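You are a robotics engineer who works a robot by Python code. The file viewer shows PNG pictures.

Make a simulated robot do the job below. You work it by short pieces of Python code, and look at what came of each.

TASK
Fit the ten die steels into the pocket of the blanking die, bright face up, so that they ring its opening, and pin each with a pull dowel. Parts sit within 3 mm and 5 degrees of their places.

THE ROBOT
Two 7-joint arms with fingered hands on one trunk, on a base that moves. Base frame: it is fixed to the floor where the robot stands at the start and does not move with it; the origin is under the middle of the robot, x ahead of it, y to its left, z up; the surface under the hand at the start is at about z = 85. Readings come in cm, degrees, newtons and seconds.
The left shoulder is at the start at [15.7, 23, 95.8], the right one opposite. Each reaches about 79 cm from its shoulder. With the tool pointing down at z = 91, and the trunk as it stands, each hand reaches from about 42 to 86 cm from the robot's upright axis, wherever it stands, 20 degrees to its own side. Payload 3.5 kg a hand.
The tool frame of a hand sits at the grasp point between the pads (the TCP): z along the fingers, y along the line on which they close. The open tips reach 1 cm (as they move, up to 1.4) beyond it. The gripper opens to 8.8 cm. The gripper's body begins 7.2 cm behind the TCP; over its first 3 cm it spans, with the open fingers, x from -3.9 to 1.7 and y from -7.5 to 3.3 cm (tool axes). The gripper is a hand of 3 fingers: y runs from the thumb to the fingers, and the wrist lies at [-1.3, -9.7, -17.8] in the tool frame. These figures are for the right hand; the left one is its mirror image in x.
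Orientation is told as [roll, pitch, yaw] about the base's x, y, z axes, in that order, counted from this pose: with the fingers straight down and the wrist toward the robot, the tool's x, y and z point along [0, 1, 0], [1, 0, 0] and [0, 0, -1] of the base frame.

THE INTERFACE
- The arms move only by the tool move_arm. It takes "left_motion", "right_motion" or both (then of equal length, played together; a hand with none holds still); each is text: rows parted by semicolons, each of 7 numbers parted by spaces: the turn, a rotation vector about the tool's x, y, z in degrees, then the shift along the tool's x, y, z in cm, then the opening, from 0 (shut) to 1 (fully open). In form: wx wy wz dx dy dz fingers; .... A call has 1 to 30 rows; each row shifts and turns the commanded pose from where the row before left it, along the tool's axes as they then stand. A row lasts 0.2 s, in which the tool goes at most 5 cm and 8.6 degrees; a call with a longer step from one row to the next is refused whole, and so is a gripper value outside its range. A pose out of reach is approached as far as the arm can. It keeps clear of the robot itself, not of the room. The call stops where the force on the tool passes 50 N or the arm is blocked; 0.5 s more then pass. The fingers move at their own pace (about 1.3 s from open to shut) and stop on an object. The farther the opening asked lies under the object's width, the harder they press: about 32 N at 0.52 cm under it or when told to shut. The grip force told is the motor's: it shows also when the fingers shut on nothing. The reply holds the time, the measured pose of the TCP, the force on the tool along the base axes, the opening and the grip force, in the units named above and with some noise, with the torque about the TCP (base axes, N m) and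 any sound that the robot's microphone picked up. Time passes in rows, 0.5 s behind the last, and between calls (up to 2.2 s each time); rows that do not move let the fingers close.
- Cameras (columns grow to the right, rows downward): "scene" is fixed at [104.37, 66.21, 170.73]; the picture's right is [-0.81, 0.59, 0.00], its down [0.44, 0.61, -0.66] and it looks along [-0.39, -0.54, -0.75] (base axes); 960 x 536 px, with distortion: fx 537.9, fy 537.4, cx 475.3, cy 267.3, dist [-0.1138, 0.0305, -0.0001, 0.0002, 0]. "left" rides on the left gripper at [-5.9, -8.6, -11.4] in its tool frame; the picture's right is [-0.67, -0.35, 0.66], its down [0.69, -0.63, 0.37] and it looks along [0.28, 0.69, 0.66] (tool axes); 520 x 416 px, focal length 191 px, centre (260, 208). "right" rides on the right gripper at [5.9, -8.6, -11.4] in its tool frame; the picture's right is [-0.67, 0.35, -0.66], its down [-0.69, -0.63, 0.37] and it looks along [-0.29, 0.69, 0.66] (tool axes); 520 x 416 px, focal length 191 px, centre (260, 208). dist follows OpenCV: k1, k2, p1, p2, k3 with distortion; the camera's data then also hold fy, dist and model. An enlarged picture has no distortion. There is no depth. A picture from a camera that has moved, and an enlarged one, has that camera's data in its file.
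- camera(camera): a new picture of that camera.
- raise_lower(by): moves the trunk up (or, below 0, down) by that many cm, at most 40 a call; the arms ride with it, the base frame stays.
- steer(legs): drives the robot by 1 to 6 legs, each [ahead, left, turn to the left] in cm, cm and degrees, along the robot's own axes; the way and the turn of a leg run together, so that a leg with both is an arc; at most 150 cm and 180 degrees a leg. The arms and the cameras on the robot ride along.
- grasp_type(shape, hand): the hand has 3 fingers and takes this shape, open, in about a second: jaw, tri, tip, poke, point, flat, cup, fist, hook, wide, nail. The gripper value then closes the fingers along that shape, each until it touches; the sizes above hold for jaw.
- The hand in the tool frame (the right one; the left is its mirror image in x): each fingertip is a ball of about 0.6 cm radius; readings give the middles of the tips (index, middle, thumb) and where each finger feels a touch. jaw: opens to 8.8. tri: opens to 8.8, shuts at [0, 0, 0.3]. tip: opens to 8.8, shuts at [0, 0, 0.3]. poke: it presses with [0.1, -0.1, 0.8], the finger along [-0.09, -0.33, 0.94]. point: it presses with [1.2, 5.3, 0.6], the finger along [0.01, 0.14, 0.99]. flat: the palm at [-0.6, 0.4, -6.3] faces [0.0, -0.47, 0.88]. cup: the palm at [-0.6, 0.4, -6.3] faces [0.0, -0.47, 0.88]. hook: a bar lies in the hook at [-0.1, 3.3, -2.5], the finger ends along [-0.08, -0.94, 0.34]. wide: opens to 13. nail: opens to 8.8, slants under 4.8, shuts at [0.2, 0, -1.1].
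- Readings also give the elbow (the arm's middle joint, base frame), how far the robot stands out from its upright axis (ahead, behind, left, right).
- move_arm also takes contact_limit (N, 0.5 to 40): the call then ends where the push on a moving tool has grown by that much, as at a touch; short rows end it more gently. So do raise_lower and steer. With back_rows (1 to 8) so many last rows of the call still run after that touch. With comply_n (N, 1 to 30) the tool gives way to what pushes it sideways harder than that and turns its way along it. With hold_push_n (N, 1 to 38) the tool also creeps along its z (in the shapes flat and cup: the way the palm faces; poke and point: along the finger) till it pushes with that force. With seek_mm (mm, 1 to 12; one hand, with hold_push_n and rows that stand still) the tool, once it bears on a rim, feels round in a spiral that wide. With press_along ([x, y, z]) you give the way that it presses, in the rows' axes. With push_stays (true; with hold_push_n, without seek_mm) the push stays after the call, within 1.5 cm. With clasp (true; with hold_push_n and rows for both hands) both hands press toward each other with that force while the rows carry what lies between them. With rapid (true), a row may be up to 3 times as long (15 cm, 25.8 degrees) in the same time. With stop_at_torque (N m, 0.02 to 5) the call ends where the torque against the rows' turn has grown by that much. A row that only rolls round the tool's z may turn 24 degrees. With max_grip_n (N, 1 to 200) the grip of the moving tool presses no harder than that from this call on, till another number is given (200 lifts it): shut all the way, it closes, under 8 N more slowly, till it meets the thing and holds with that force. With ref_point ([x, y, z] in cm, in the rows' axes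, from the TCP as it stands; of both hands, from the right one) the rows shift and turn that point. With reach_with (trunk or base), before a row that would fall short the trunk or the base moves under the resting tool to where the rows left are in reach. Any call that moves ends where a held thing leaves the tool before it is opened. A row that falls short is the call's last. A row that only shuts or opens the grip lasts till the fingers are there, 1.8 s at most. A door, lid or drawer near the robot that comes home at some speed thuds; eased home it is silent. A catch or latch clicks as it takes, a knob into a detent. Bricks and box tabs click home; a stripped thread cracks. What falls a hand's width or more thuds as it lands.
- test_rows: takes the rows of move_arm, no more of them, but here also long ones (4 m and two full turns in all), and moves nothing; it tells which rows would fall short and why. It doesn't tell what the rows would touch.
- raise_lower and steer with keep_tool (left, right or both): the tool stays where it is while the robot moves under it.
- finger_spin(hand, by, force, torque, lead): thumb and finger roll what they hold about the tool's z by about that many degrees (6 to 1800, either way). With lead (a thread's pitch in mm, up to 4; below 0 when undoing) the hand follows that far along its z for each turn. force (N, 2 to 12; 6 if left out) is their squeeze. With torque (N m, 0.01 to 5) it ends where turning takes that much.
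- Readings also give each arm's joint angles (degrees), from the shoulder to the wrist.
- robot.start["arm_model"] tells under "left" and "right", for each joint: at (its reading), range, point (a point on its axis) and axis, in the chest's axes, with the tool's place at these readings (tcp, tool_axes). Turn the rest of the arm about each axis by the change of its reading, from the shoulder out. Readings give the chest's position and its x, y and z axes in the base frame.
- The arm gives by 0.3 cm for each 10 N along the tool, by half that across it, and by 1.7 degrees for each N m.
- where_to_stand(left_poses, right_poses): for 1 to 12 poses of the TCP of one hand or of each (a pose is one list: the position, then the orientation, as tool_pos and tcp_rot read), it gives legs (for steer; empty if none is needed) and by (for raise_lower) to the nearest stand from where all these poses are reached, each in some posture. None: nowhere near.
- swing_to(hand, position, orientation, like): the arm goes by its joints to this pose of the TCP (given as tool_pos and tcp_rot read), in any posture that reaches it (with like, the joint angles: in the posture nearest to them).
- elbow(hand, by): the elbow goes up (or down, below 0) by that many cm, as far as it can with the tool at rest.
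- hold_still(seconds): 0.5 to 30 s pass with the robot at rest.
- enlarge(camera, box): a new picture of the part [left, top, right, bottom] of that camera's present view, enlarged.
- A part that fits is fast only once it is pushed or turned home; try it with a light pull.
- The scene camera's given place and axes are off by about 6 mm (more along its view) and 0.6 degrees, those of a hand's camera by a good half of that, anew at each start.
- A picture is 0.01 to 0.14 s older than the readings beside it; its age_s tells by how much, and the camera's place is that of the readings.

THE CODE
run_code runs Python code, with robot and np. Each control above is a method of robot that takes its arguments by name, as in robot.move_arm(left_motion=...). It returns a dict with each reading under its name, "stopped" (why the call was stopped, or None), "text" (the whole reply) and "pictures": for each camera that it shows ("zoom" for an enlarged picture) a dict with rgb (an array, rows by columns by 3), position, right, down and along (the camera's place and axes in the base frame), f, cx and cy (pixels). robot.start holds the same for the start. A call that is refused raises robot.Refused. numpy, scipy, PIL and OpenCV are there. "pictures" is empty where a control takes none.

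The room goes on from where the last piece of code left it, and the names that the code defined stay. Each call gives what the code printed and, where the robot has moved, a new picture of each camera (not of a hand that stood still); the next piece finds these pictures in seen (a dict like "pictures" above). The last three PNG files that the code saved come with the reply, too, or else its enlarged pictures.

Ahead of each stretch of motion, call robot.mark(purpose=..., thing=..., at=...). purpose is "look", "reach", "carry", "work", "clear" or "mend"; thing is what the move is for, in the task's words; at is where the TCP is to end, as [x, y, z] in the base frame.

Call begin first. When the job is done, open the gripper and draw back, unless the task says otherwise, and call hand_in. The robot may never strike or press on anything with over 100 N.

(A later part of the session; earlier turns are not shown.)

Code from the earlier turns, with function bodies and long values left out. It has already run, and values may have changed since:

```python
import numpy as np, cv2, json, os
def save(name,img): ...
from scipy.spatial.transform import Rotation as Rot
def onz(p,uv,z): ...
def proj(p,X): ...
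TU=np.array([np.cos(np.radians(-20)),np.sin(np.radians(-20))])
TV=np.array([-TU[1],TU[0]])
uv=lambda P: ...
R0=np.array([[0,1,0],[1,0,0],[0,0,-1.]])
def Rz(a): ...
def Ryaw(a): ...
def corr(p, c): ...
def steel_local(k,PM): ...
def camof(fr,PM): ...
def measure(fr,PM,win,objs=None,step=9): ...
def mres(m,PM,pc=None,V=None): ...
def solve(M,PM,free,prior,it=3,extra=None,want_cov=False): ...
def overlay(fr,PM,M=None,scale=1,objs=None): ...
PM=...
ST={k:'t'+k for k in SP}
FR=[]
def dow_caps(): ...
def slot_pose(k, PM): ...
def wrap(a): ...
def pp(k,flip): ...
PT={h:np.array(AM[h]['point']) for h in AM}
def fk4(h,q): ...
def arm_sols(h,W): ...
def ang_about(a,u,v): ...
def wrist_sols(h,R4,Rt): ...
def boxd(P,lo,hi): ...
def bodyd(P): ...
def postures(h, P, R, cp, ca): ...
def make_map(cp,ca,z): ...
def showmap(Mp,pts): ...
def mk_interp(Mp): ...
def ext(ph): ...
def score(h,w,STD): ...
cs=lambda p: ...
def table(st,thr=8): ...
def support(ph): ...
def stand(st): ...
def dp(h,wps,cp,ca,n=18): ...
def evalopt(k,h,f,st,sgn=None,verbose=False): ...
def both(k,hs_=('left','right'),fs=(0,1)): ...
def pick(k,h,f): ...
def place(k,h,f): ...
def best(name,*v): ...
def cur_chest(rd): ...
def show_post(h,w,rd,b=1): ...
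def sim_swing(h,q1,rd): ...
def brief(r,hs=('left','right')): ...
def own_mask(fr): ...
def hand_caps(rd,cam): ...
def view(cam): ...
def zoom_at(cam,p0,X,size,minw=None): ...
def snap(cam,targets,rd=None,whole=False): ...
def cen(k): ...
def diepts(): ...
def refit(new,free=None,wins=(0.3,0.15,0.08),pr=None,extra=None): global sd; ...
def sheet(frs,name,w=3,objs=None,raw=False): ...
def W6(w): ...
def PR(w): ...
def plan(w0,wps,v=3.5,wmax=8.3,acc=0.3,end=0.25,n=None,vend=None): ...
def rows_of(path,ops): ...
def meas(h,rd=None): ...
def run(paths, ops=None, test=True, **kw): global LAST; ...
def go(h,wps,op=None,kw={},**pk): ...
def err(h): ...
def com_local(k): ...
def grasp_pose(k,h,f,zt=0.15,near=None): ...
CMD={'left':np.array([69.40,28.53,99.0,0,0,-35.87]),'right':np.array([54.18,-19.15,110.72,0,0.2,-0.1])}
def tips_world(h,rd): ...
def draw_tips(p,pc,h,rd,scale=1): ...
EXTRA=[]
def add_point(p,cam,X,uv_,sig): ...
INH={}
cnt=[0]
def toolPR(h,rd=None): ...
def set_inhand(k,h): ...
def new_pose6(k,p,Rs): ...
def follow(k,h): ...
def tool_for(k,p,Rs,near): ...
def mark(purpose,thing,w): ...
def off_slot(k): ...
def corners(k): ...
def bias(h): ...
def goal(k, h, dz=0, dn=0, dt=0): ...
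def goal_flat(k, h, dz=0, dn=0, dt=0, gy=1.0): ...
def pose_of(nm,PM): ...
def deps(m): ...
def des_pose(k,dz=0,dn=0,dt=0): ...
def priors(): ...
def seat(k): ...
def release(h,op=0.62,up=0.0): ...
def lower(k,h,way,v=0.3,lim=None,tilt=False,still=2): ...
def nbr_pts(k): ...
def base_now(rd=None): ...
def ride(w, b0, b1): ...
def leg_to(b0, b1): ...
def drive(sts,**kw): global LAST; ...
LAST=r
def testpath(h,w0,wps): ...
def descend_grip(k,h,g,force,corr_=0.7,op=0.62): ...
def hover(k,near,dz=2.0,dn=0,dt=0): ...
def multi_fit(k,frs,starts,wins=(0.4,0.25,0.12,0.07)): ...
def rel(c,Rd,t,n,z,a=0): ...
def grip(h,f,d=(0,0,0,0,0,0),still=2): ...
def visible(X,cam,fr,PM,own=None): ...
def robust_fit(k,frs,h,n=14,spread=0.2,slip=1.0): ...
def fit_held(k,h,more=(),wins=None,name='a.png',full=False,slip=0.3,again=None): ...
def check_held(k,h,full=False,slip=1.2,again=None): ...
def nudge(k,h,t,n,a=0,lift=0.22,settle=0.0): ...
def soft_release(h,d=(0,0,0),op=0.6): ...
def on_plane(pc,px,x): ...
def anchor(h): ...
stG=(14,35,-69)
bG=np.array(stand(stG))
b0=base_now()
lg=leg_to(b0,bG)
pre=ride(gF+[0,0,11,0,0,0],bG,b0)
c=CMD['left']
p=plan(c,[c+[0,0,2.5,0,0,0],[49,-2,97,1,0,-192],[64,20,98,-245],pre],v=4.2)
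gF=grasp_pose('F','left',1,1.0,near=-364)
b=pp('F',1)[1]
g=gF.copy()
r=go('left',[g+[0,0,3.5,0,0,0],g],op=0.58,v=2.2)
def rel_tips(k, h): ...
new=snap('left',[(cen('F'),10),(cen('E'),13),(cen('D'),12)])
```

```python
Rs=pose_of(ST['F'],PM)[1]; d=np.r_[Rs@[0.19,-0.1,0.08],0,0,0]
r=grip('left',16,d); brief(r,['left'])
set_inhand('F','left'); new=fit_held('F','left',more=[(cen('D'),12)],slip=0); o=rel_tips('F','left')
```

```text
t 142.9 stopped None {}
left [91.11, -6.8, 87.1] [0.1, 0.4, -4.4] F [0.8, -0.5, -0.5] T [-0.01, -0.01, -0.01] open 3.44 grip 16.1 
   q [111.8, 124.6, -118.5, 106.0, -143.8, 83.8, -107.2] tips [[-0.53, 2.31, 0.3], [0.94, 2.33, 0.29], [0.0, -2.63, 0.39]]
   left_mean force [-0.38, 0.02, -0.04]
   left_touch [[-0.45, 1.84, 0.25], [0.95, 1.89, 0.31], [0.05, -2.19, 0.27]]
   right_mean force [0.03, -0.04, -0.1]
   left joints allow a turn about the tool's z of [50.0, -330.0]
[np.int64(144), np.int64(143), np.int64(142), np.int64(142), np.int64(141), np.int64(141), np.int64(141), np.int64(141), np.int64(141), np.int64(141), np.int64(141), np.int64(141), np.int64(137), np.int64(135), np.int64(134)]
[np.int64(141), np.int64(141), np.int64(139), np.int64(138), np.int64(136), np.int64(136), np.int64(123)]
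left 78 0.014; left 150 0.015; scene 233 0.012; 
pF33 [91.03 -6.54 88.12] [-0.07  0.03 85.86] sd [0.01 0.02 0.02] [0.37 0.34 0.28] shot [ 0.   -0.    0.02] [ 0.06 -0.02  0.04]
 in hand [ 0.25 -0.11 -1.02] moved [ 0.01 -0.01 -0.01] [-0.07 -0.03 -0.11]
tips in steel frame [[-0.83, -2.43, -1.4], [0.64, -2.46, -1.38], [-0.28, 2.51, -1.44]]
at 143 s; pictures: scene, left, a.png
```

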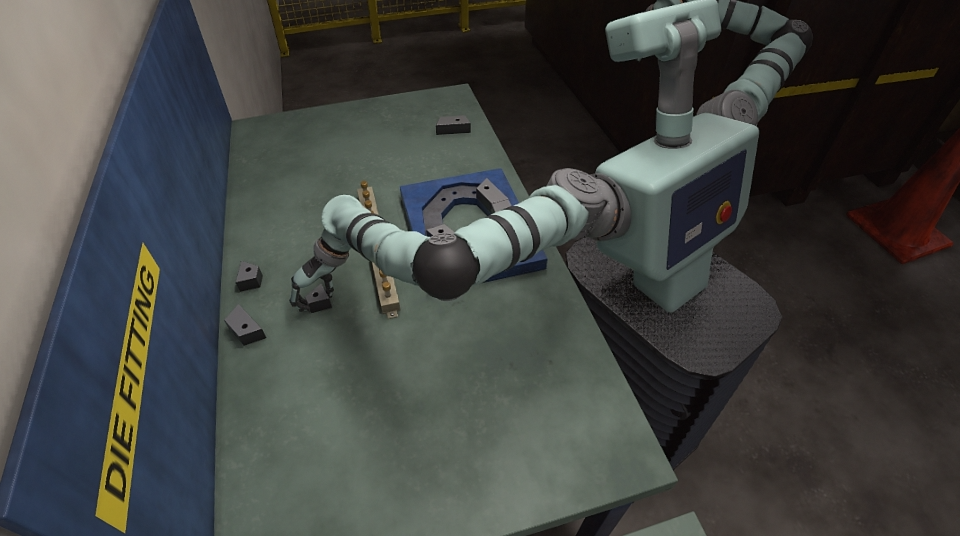

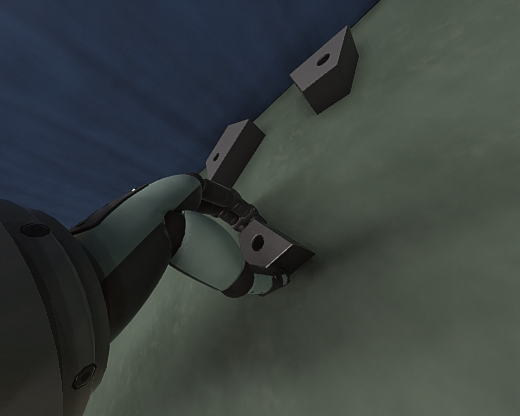

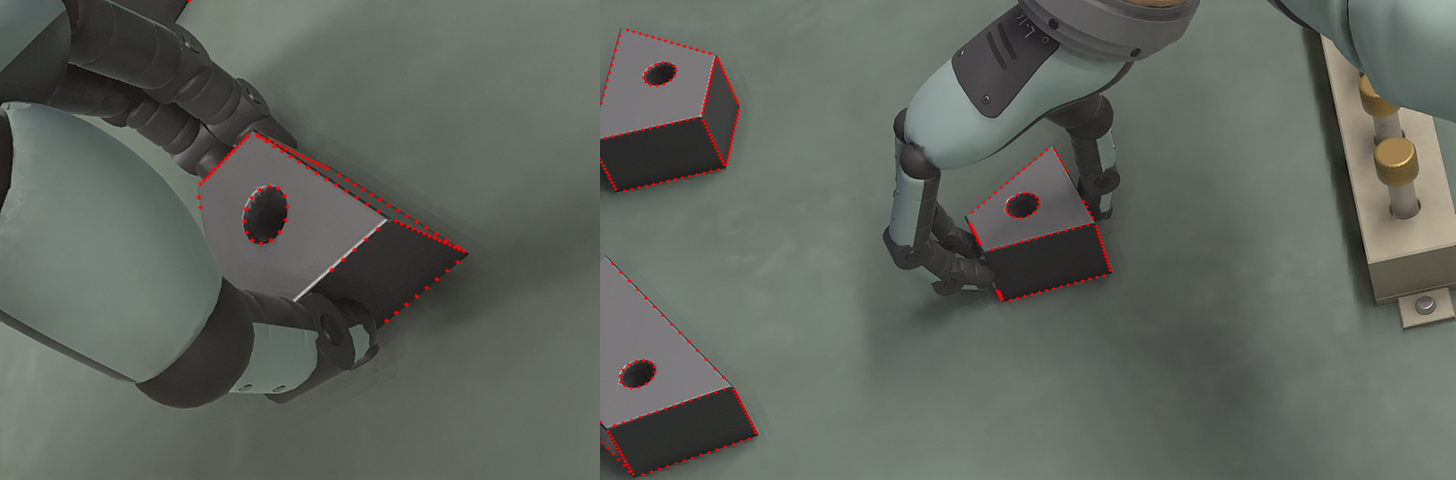

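```python
tg=hover('F',-289,2.6,-0.1,0); c=CMD['left']
p=plan(c,[c+[0,0,2,0,0,0],[87,-8,95.5,-357],[72,-13,97,-330],tg+[4,-0.3,4,0,0,-6],tg+[0.3,0,1.5,0,0,0],tg],v=2.3,wmax=5,acc=0.2,end=0.2); print(len(p))
r=run({'left':p},{'left':0}); brief(r,['left']); err('left')
new=check_held('F','left')
```

```text
27
t 149.1 stopped None {}
left [50.5, -17.33, 91.88] [0.4, -0.2, 70.9] F [0.5, -0.4, -2.8] T [0.01, -0.01, 0.0] open 3.31 grip 16.1 
   q [108.3, 64.5, -91.6, 95.6, -111.6, 141.7, -22.4] tips [[-0.53, 2.31, 0.3], [0.88, 2.31, 0.33], [0.16, -2.61, 0.35]]
   left_touch [[-0.46, 1.97, 0.25], [0.89, 2.01, 0.45], [0.05, -2.15, 0.3]]
   left joints allow a turn about the tool's z of [190.0, -150.0]
left meas-cmd [ 0.22 -0.14 -0.01  0.4  -0.2   0.07]
[np.int64(70), np.int64(70), np.int64(69), np.int64(68), np.int64(67), np.int64(67), np.int64(67), np.int64(67), np.int64(65), np.int64(63), np.int64(62), np.int64(62), np.int64(58), np.int64(52), np.int64(49)]
[np.int64(77), np.int64(75), np.int64(72), np.int64(71), np.int64(71), np.int64(70), np.int64(69)]
left 147 0.014; left 165 0.016; left 124 0.011; scene 254 0.009; 
pF34 [ 50.34 -17.47  92.86] [ -0.2   -2.15 160.16] sd [0.01 0.02 0.02] [0.28 0.26 0.2 ] shot [ 0.01 -0.02 -0.03] [0.01 0.   0.02]
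 in hand [ 0.12 -0.18 -0.98] moved [-0.13 -0.07  0.04] [0.45 1.89 1.  ]
F off its place (t,n,z) [-0.4   0.04  2.55] turn [-0.22 -2.15 -0.94]
bottom corners off (t,n,z)
 [[-0.24  0.08  2.44]
 [-0.25  0.    2.61]
 [-0.31  0.02  2.59]
 [-0.31  0.05  2.52]]
at 149 s; pictures: scene, left, a.png
```

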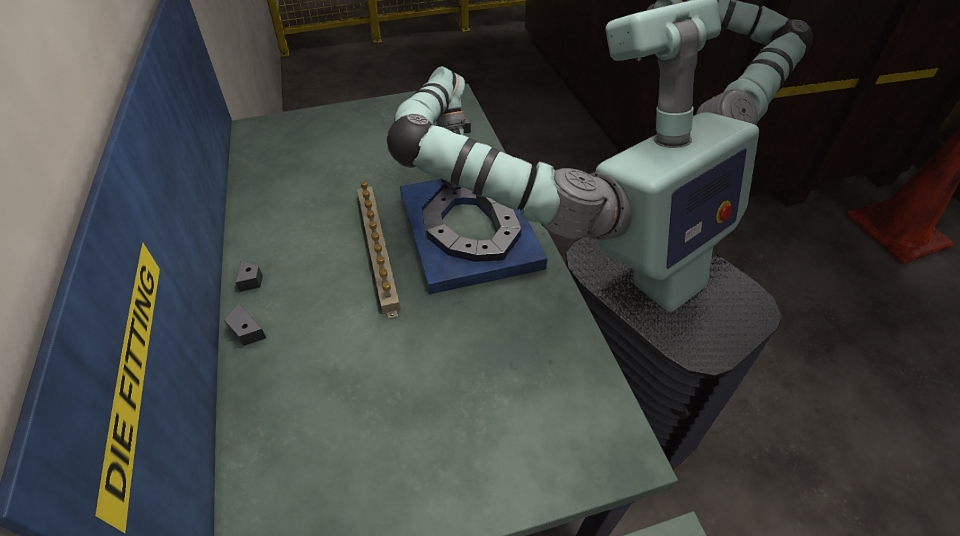

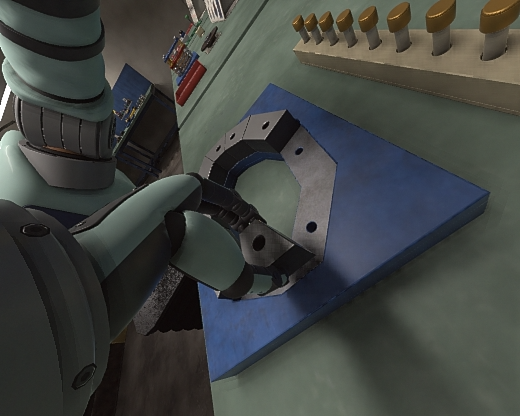

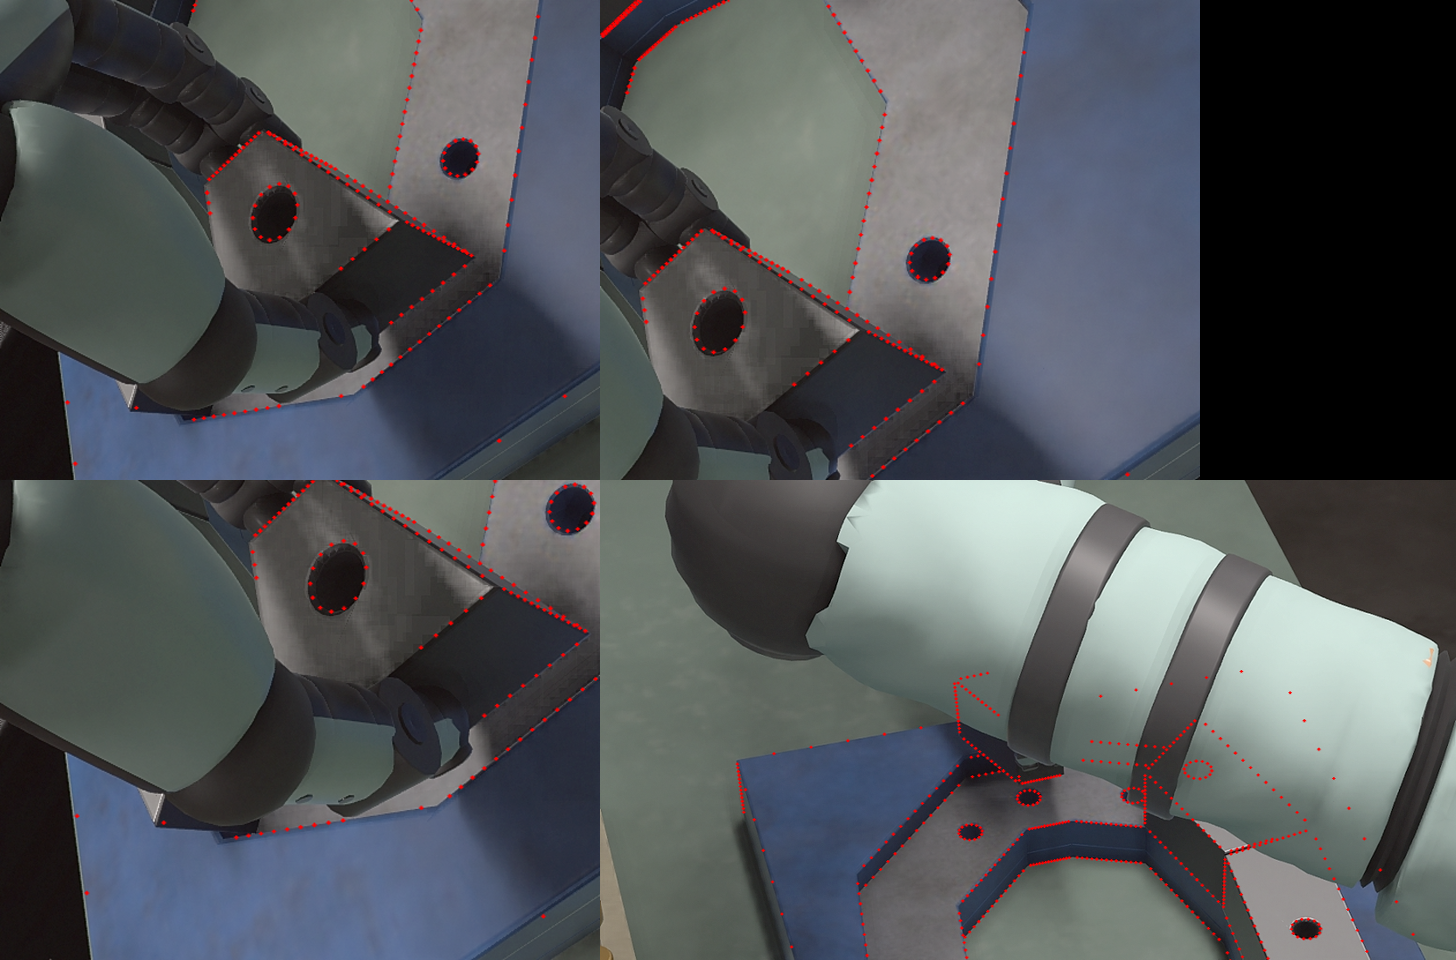

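```python
_hc1=globals().get('_hc1',hand_caps)
def hand_caps(rd,cam):
    c=_hc1(rd,cam); cp,ca=cur_chest(rd)
    return c+[(cp+ca@PT[h][1],np.array(rd[h+'_elbow']),6.8) for h in ('left','right')]
for fr in new: fr['caps']=hand_caps(fr['rd'],fr['cam'])+dow_caps(); fr['M']=measure(fr,PM,0.07)
r=lower('F','left',[(1.4,-0.14,-0.03),(0.35,-0.06,-0.02),(0.1,0.0,-0.02),(-0.1,0.02,-0.02)],tilt=True,v=0.33)
new=check_held('F','left',slip=0.1)
```

```text
t 151.5 stopped None {}
left [50.04, -17.21, 89.45] [-1.6, 0.1, 71.7] F [-1.0, 2.4, 0.3] T [-0.03, 0.01, 0.04] open 3.31 grip 16.3 
   q [104.4, 62.9, -90.0, 96.6, -112.3, 138.3, -16.4] tips [[-0.53, 2.31, 0.3], [0.88, 2.31, 0.33], [0.16, -2.61, 0.35]]
   left_mean force [0.24, 0.48, 0.32]
   left_touch [[-0.53, 1.86, 0.2], [0.96, 2.01, 0.43], [0.17, -2.16, 0.32]]
   right_mean force [0.39, -0.2, -0.15]
   left joints allow a turn about the tool's z of [200.0, -150.0]
left meas-cmd [ 0.08 -0.15  0.21  0.55 -0.13 -0.07]
[np.int64(58), np.int64(56), np.int64(56), np.int64(56), np.int64(56), np.int64(55), np.int64(55), np.int64(55), np.int64(55), np.int64(54), np.int64(53), np.int64(53), np.int64(53), np.int64(52), np.int64(44)]
[np.int64(59), np.int64(57), np.int64(56), np.int64(55), np.int64(55), np.int64(53), np.int64(49)]
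left 117 0.013; left 181 0.013; left 99 0.012; scene 188 0.010; 
pF35 [ 49.98 -17.56  90.77] [  3.02   1.2  160.29] sd [0.02 0.07 0.08] [0.59 0.3  0.22] shot [0.06 0.02 0.02] [ 0.04 -0.03  0.1 ]
 in hand [-0.09 -0.36 -1.31] moved [-0.21 -0.18 -0.33] [ 2.99 -1.3   0.6 ]
F off its place (t,n,z) [-0.09  0.25  0.45] turn [ 3.03  1.18 -0.83]
bottom corners off (t,n,z)
 [[-0.12  0.45  0.62]
 [-0.12  0.39  0.53]
 [-0.18  0.41  0.33]
 [-0.18  0.43  0.37]]
at 152 s; pictures: scene, left, a.png
```

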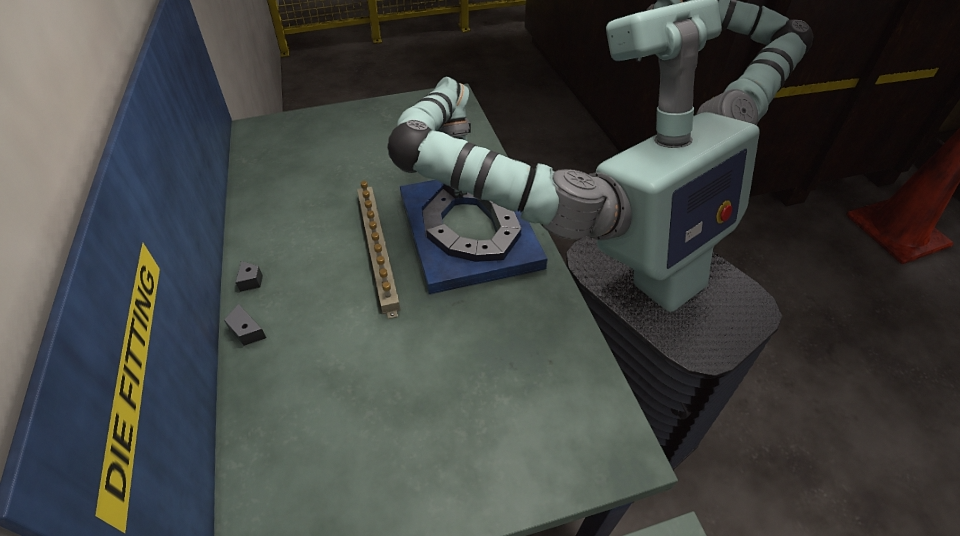

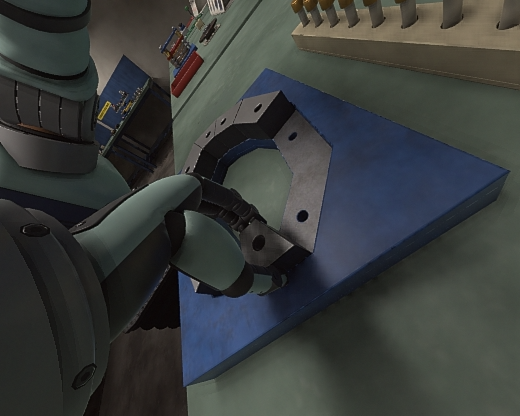

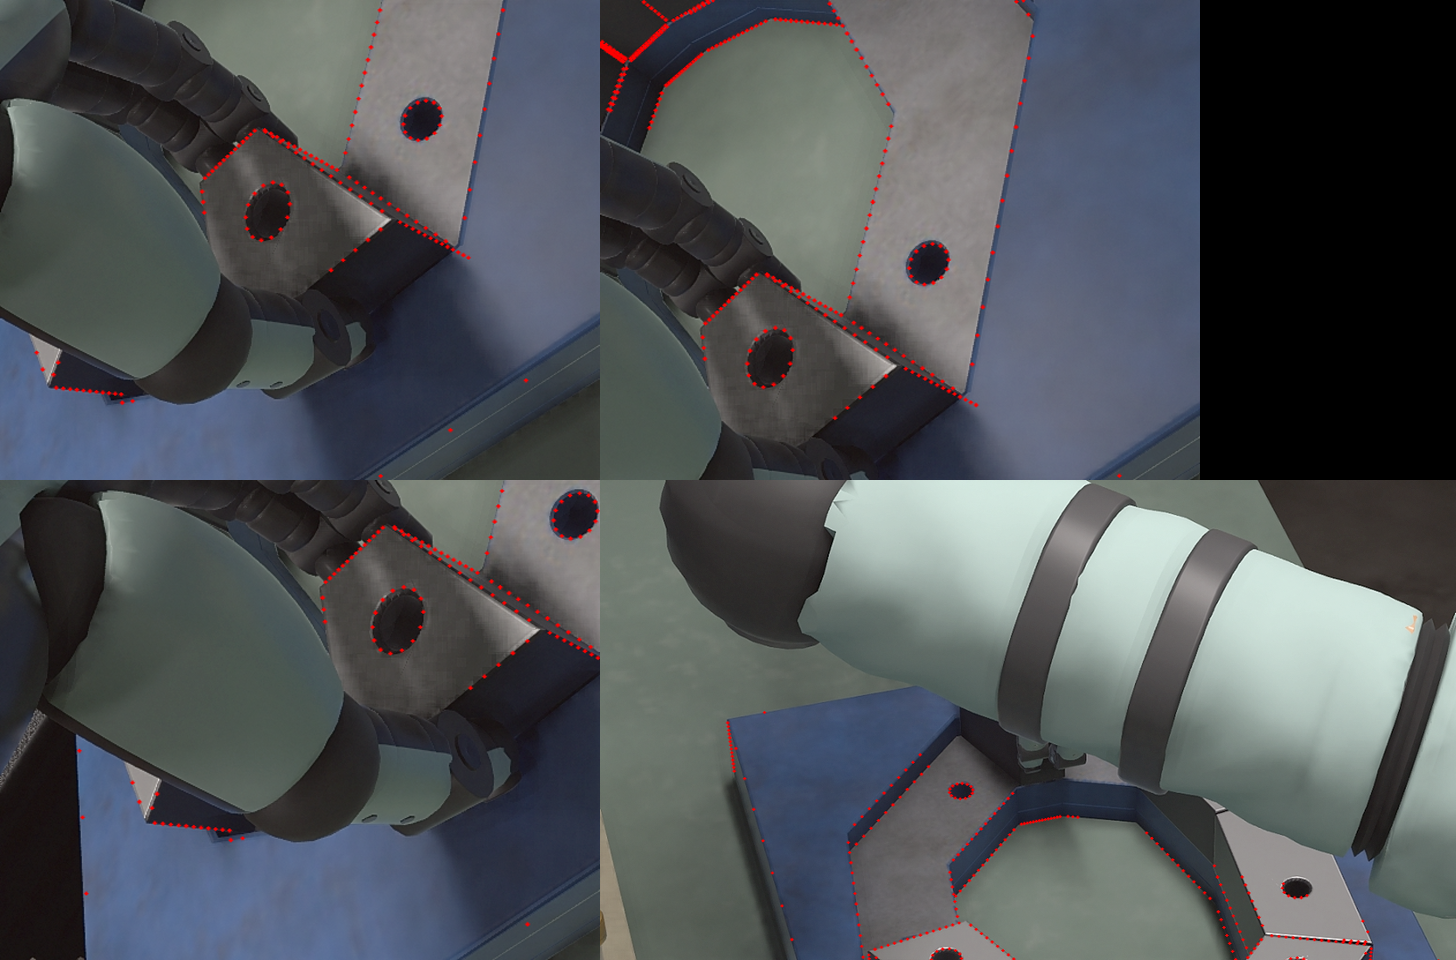

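```python
def fit_flat(k,frs,h,shrink=0.75):
    old=ST[k]; cnt[0]+=1; nm='q%s%d'%(k,cnt[0]); PM[nm]=slot_pose(k,PM); ST[k]=nm
    for fr in frs:
        fr['steels']=[nm if o==old else o for o in fr['steels']]
        if fr['cam']==h: fr['held']=nm
        else: fr['caps']=[(a,b,r*shrink if r<3 else r) for a,b,r in fr['caps']]
    if old[0]=='p' and not any(old in f['steels'] for f in FR): PM.pop(old)
    rng=np.random.default_rng(1); res=[]; x0=PM[nm].copy()
    for i in range(8):
        PM[nm]=x0+(rng.normal(0,1,3)*[0.1,0.1,0.02] if i else 0)
        for win in (0.25,0.12,0.07):
            M=sum([measure(fr,PM,win,objs=[nm]) for fr in frs],[]); solve(M,PM,[nm],{},it=2)
        r_=np.concatenate([mres(m,PM)/m['sc'] for m in M]); res.append((int((np.abs(r_)<0.035).sum()),PM[nm].copy()))
    res.sort(key=lambda a:-a[0]); PM[nm]=res[0][1]; print([a[0] for a in res])
    s_=refit(frs,free=[nm,'n%d'%frs[0]['shot']],wins=(0.07,)); off_slot(k); print('sd',s_[nm]); sheet(frs,'a.png',w=2)
def check_flat(k,h):
    X=des_pose(k)[0]-[0,0,1.5]; new=snap(h,[(X,11)]+nbr_pts(k))+snap('scene',[(X,9)]); ns='n%d'%new[0]['shot']
    for win in (0.25,0.1):
        M=sum([measure(fr,PM,win,objs=['die']+[o for o in fr['steels'] if o[1]!=k and o[0]!='p']) for fr in new if fr['cam']==h],[]); solve(M,PM,[ns],priors(),it=2)
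    fit_flat(k,new,h); return new
fit_flat('F',new,'left'); set_inhand('F','left'); print(INH['F'][0])
```

```text
[177, 170, 170, 169, 164, 159, 159, 152]
left 121 0.018; left 186 0.017; left 105 0.017; scene 188 0.010; 
F off its place (t,n,z) [ 0.11 -0.11  0.  ] turn [ 0.    0.   -0.83]
sd [0.01 0.01 0.  ]
[ 0.11  0.   -0.87]
at 152 s; pictures: a.png
```

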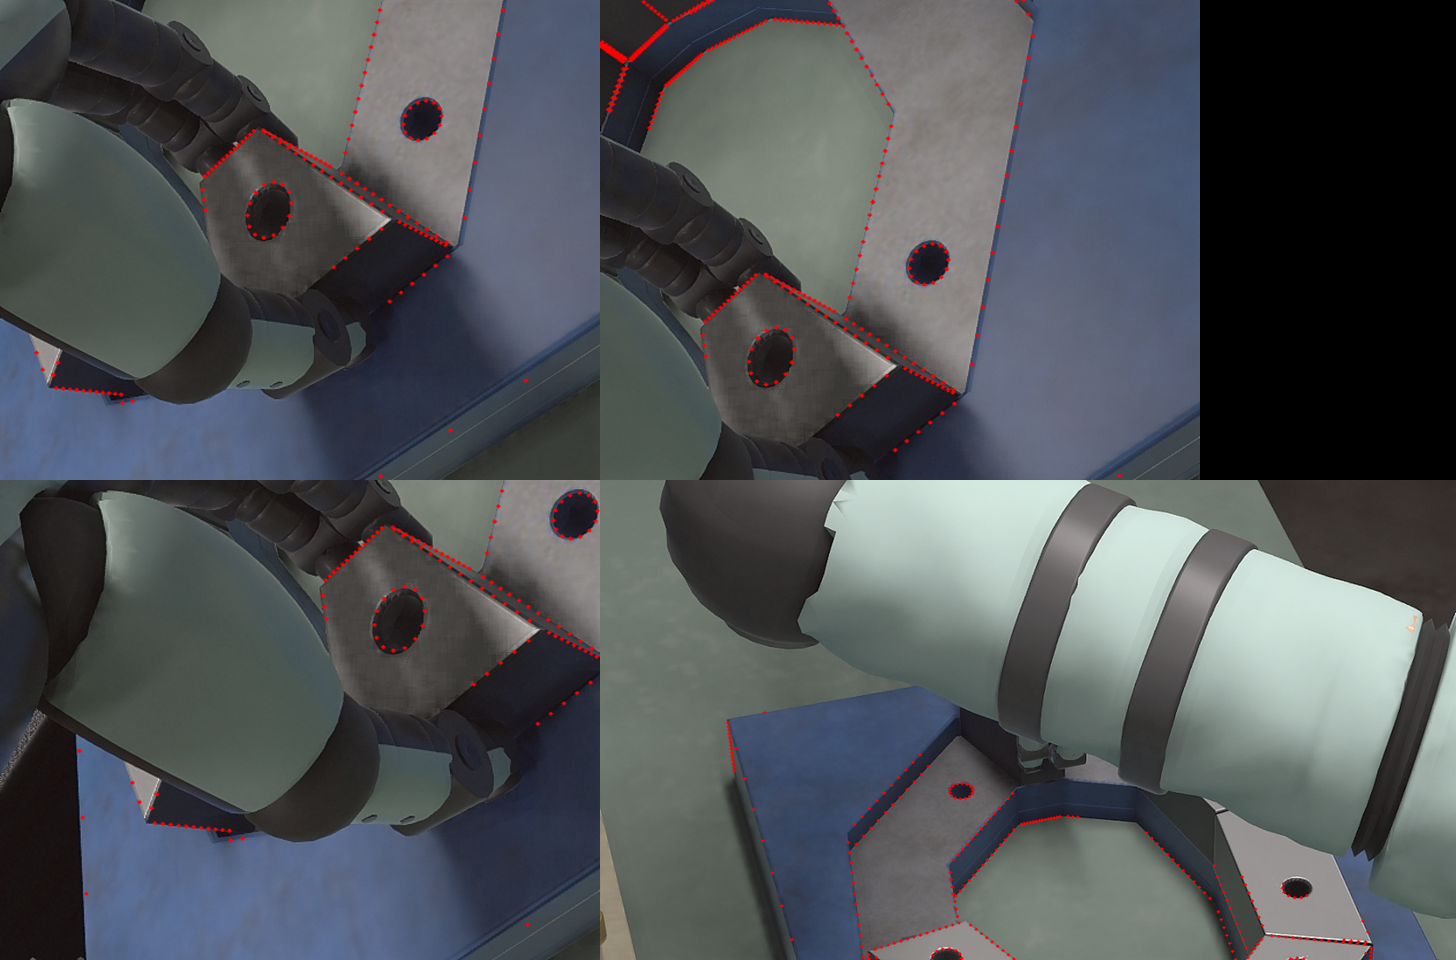

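```python
fr=dict(new[-1]); fr['caps']=[]; fr.pop('M',None)
im=overlay(fr,PM,scale=4,objs=[ST['F']]); u=proj(camof(fr,PM),des_pose('F')[0]-[0,0,3])[0]*4
save('a.png',im[int(u[1]-350):int(u[1]+350),int(u[0]-500):int(u[0]+500)])
m=measure(fr,PM,0.2,objs=[ST['F']])[0]; r_=mres(m,PM)/m['sc']
for e in np.unique(m['idx'][:,:2],axis=0):
    i=(m['idx'][:,:2]==e).all(1); print(e,r_[i].round(2),m['n'][i][0])
```

```text
[0 1] [-0.04] [0.18 0.98]
[0 4] [ 0.04 -0.03 -0.01 -0.02] [-1.    0.06]
[2 3] [0.11] [-0.18 -0.98]
[2 6] [-0.08 -0.12  0.06] [-1.    0.02]
[3 0] [ 0.19  0.12 -0.2 ] [ 0.64 -0.77]
[3 7] [-0.02 -0.11 -0.12  0.    0.16  0.  ] [-1.    0.04]
[6 7] [ 0.05  0.04 -0.03 -0.05 -0.06] [-0.18 -0.98]
[7 4] [-0.06 -0.04 -0.06 -0.05 -0.04 -0.03 -0.03 -0.02 -0.03] [ 0.64 -0.77]
at 152 s; pictures: a.png
```

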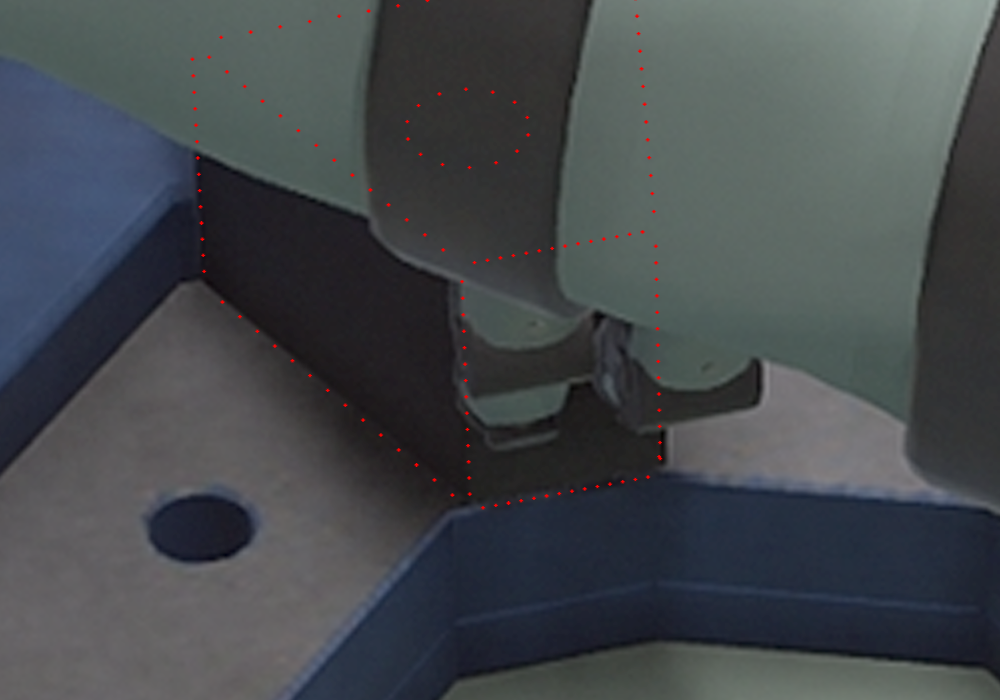

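```python
def nudge(k,h,t,n,a=0,lift=0.22,settle=0.0):
    pd,Rd=des_pose(k); c=CMD[h]
    p=np.array([c,rel(c,Rd,0,0,lift),rel(c,Rd,t*0.6,n*0.6,lift,a*0.6),rel(c,Rd,t,n,lift,a),rel(c,Rd,t,n,lift*0.5,a),rel(c,Rd,t,n,settle,a),rel(c,Rd,t,n,settle,a)])
    r=run({h:p},test=False); brief(r,[h]); return check_flat(k,h)
new=nudge('F','left',-0.15,0.1,0.8,lift=0.2)
```

```text
t 152.8 stopped None {}
left [50.24, -17.29, 89.48] [-1.6, 0.0, 72.6] F [-0.1, 1.5, -0.9] T [0.05, -0.02, -0.03] open 3.31 grip 15.6 
   q [104.5, 62.7, -90.3, 95.7, -112.2, 138.5, -16.5] tips [[-0.53, 2.31, 0.3], [0.86, 2.42, 0.38], [0.01, -2.51, 0.18]]
   left_touch [[-0.38, 2.01, 0.3], [0.86, 1.99, 0.38], [0.01, -2.03, 0.26]]
   left joints allow a turn about the tool's z of [200.0, -150.0]
[177, 176, 175, 175, 174, 172, 171, 160]
left 122 0.013; left 187 0.017; left 99 0.011; scene 189 0.017; 
F off its place (t,n,z) [-0.1  -0.04  0.  ] turn [0.  0.  1.1]
sd [0.01 0.01 0.  ]
at 153 s; pictures: scene, a.png
```

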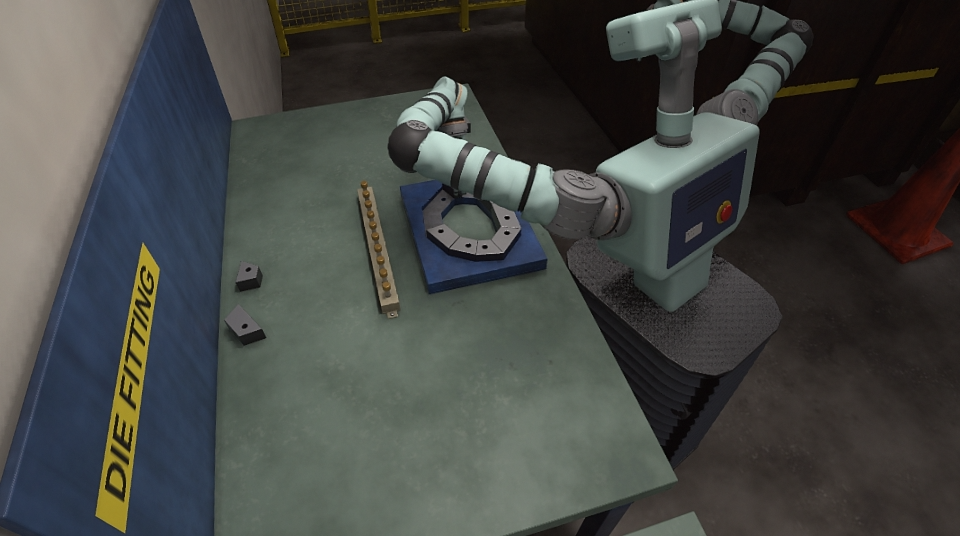

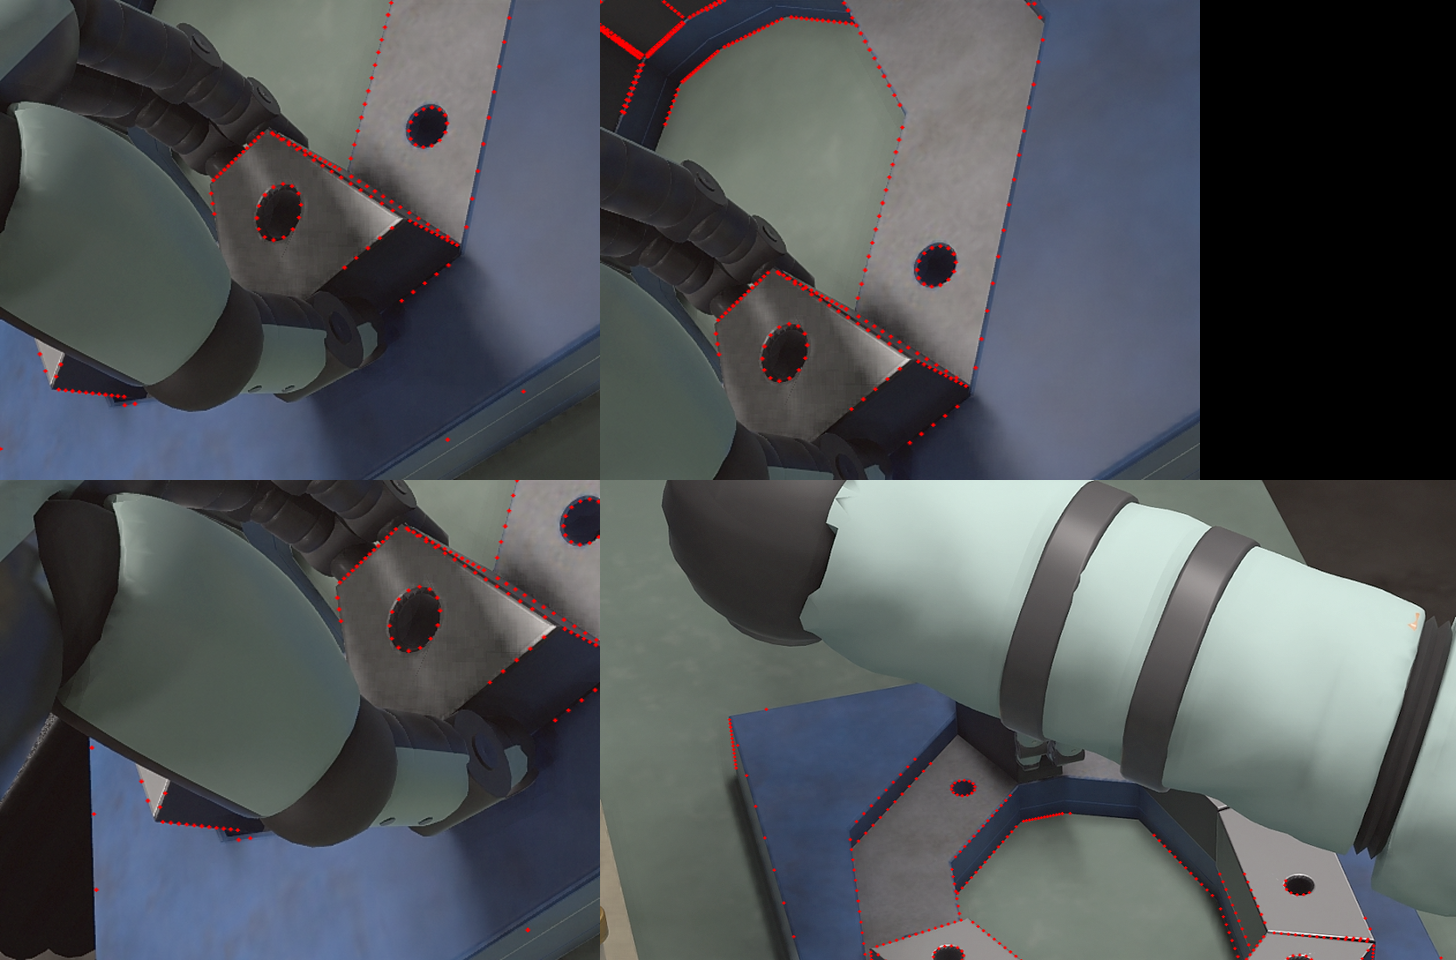

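```python
r=release('left',0.6); seat('F'); anchor('left')
gE=grasp_pose('E','left',1,1.05,near=-350)
Rt=Rot.from_rotvec(np.radians(-5)*np.r_[TV,0]).as_matrix()@Ryaw(gE[5]); e=Rot.from_matrix(Rt@R0.T).as_euler('xyz',degrees=True); e[2]=gE[5]+wrap(e[2]-gE[5]); gE[3:]=e
gE[:3]-=0.12*Ryaw(gE[5])[:,1]; print(gE)
hv=gE+np.r_[-0.8*TU,3.6,0,0,0]
c=CMD['left']; mark('reach','die steel',gE)
p=plan(c,[c+[0,0,2.5,0,0,0],[56,-16,97,-1,0,-295],[80,-13,98,0,-2,-330],hv+np.r_[-4*TU,3.5,0,0,0],hv],v=4,end=0.15); print(len(p))
r=run({'left':p},{'left':[0.6]*8+[0.55]}); brief(r,['left']); err('left')
new=snap('left',[(cen('E'),12),(cen('D'),12)])+snap('scene',[(cen('E')+[0,0,3],12),(cen('F'),9)]); refit(new,extra=EXTRA); off_slot('F'); sheet(new,'a.png',w=2); o=rel_tips('E','left')
def knuckle_u(h):
    P,R=toolPR(h); y=np.array(LAST[h+'_fingertips'])[:2,1].mean(); yo=5.55-(3.48-y)*0.5
    print('knuckles u',uv(np.array([P+R@[x,yo,-3.2] for x in (-1.05,1.5)]))[:,0])
knuckle_u('left')
```

```text
[ 105.85   -9.45   87.06   -2.6    -4.27 -348.59]
21
t 158.9 stopped None {}
left [105.29, -9.34, 90.33] [-2.5, -3.8, 11.6] F [0.2, 0.5, 0.8] T [0.02, 0.02, -0.01] open 4.9 grip 0.0 
   q [110.4, 106.2, -126.4, 63.9, -123.4, 72.2, -110.9] tips [[-0.44, 3.07, 0.4], [0.99, 2.92, 0.26], [-0.07, -3.12, 0.35]]
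   left joints allow a turn about the tool's z of [50.0, -40.0]
left meas-cmd [ 0.19 -0.16 -0.33  0.1   0.47  0.19]
left 62 0.013; left 101 0.012; scene 101 0.014; scene 5 0.004; 
F off its place (t,n,z) [-0.08 -0.05  0.  ] turn [0.   0.   1.07]
tips in steel frame [[-0.37, -2.47, 2.19], [1.07, -2.31, 2.25], [-0.02, 3.71, 1.8]]
knuckles u [106.94 105.61]
at 159 s; pictures: scene, left, a.png
```

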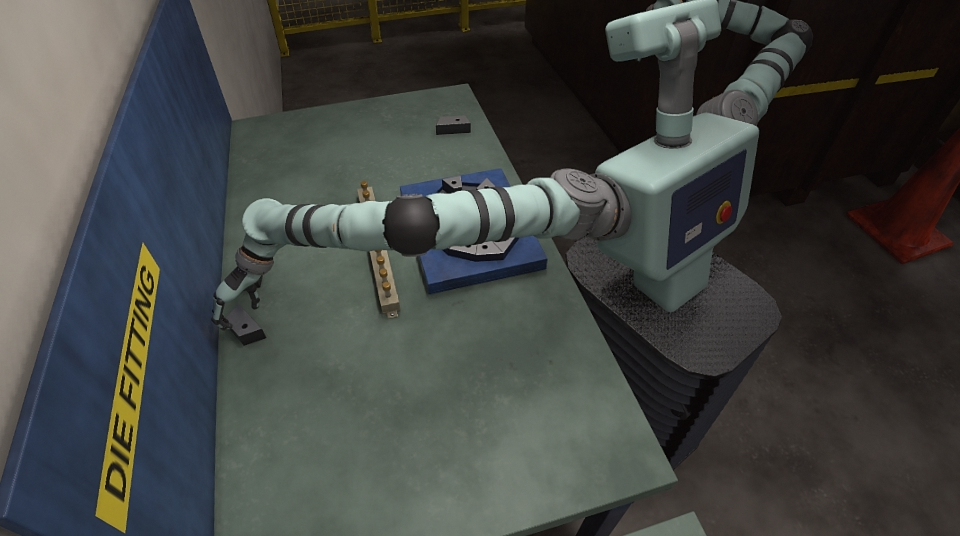

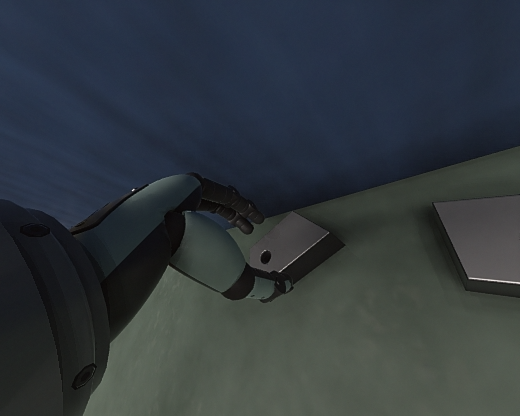

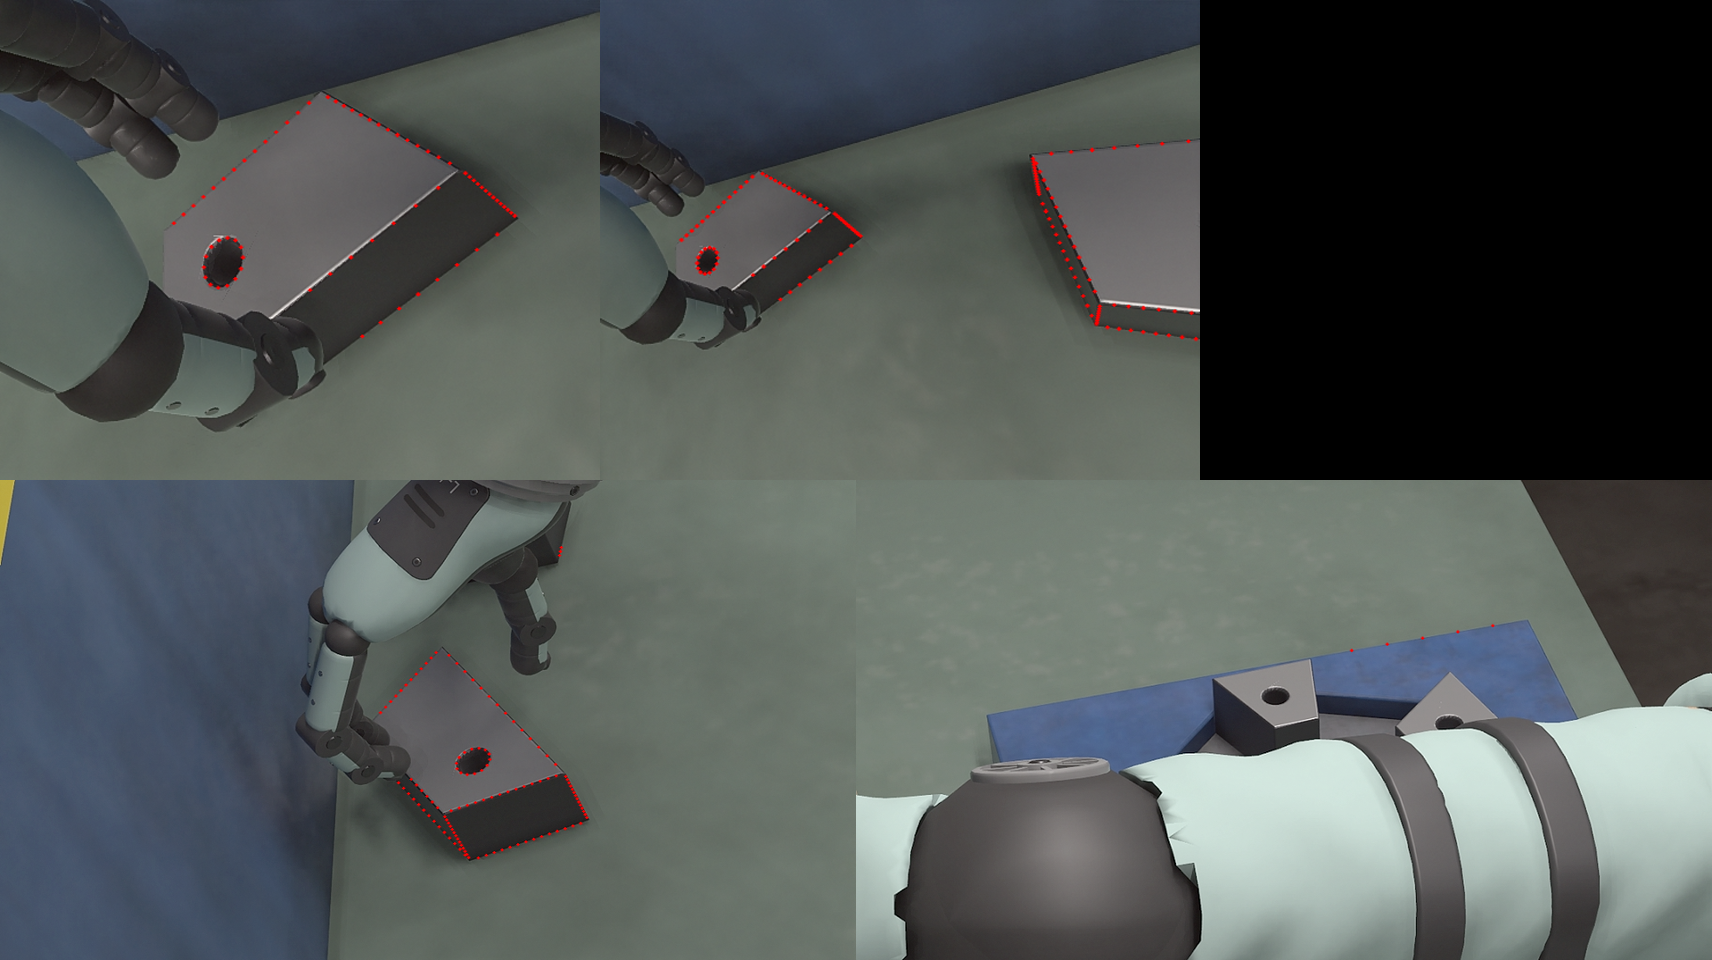

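```python
Rs=pose_of(ST['E'],PM)[1]; c=CMD['left']
w1=rel(c,Rs,-0.06,-0.53,-1.0); w2=rel(c,Rs,-0.06,-0.55,-3.25)
r=go('left',[w1,w2],v=0.5,kw=dict(contact_limit=4)); brief(r,['left']); knuckle_u('left')
if not r['stopped']:
    r=grip('left',24); brief(r,['left']); set_inhand('E','left'); new=fit_held('E','left',more=[(cen('D'),12)],slip=0); o=rel_tips('E','left')
```

```text
t 161.4 stopped None {}
left [105.64, -9.17, 87.06] [-2.5, -3.8, 11.6] F [0.4, 0.6, 0.2] T [0.01, 0.02, -0.01] open 4.9 grip 0.1 
   q [103.6, 103.2, -127.7, 62.3, -117.3, 64.7, -105.9] tips [[-0.44, 3.07, 0.4], [0.99, 2.92, 0.26], [-0.07, -3.12, 0.35]]
   left joints allow a turn about the tool's z of [50.0, -40.0]
knuckles u [107.21 105.88]
t 163.1 stopped None {}
left [105.83, -9.09, 86.85] [-2.3, -3.7, 11.4] F [1.0, -0.1, -0.3] T [0.05, 0.06, 0.0] open 3.38 grip 24.0 
   q [103.5, 103.2, -127.7, 62.1, -116.9, 64.5, -106.1] tips [[-0.53, 2.48, 0.3], [0.95, 2.49, 0.26], [-0.03, -2.28, 0.13]]
   left_mean force [0.88, 0.06, -0.01]
   left_touch [[-0.52, 2.22, 0.23], [0.87, 2.16, 0.27], [-0.02, -2.09, 0.21]]
   right_mean force [-0.04, 0.11, -0.05]
   left joints allow a turn about the tool's z of [50.0, -40.0]
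[np.int64(93), np.int64(92), np.int64(92), np.int64(92), np.int64(92), np.int64(92), np.int64(92), np.int64(92), np.int64(92), np.int64(92), np.int64(92), np.int64(92), np.int64(91), np.int64(91), np.int64(90)]
[np.int64(93), np.int64(93), np.int64(92), np.int64(92), np.int64(92), np.int64(91), np.int64(90)]
left 54 0.014; scene 67 0.010; 
pE39 [105.95  -9.33  88.05] [ -0.24  -0.05 101.37] sd [0.01 0.04 0.05] [0.37 0.4  0.28] shot [ 0.01 -0.01 -0.  ] [-0.02 -0.01  0.08]
 in hand [-0.31  0.14 -1.18] moved [-0.05 -0.02  0.05] [-0.24  0.05 -0.05]
tips in steel frame [[-0.25, -2.5, -1.36], [1.23, -2.51, -1.38], [0.25, 2.26, -1.5]]
at 163 s; pictures: scene, left, a.png
```

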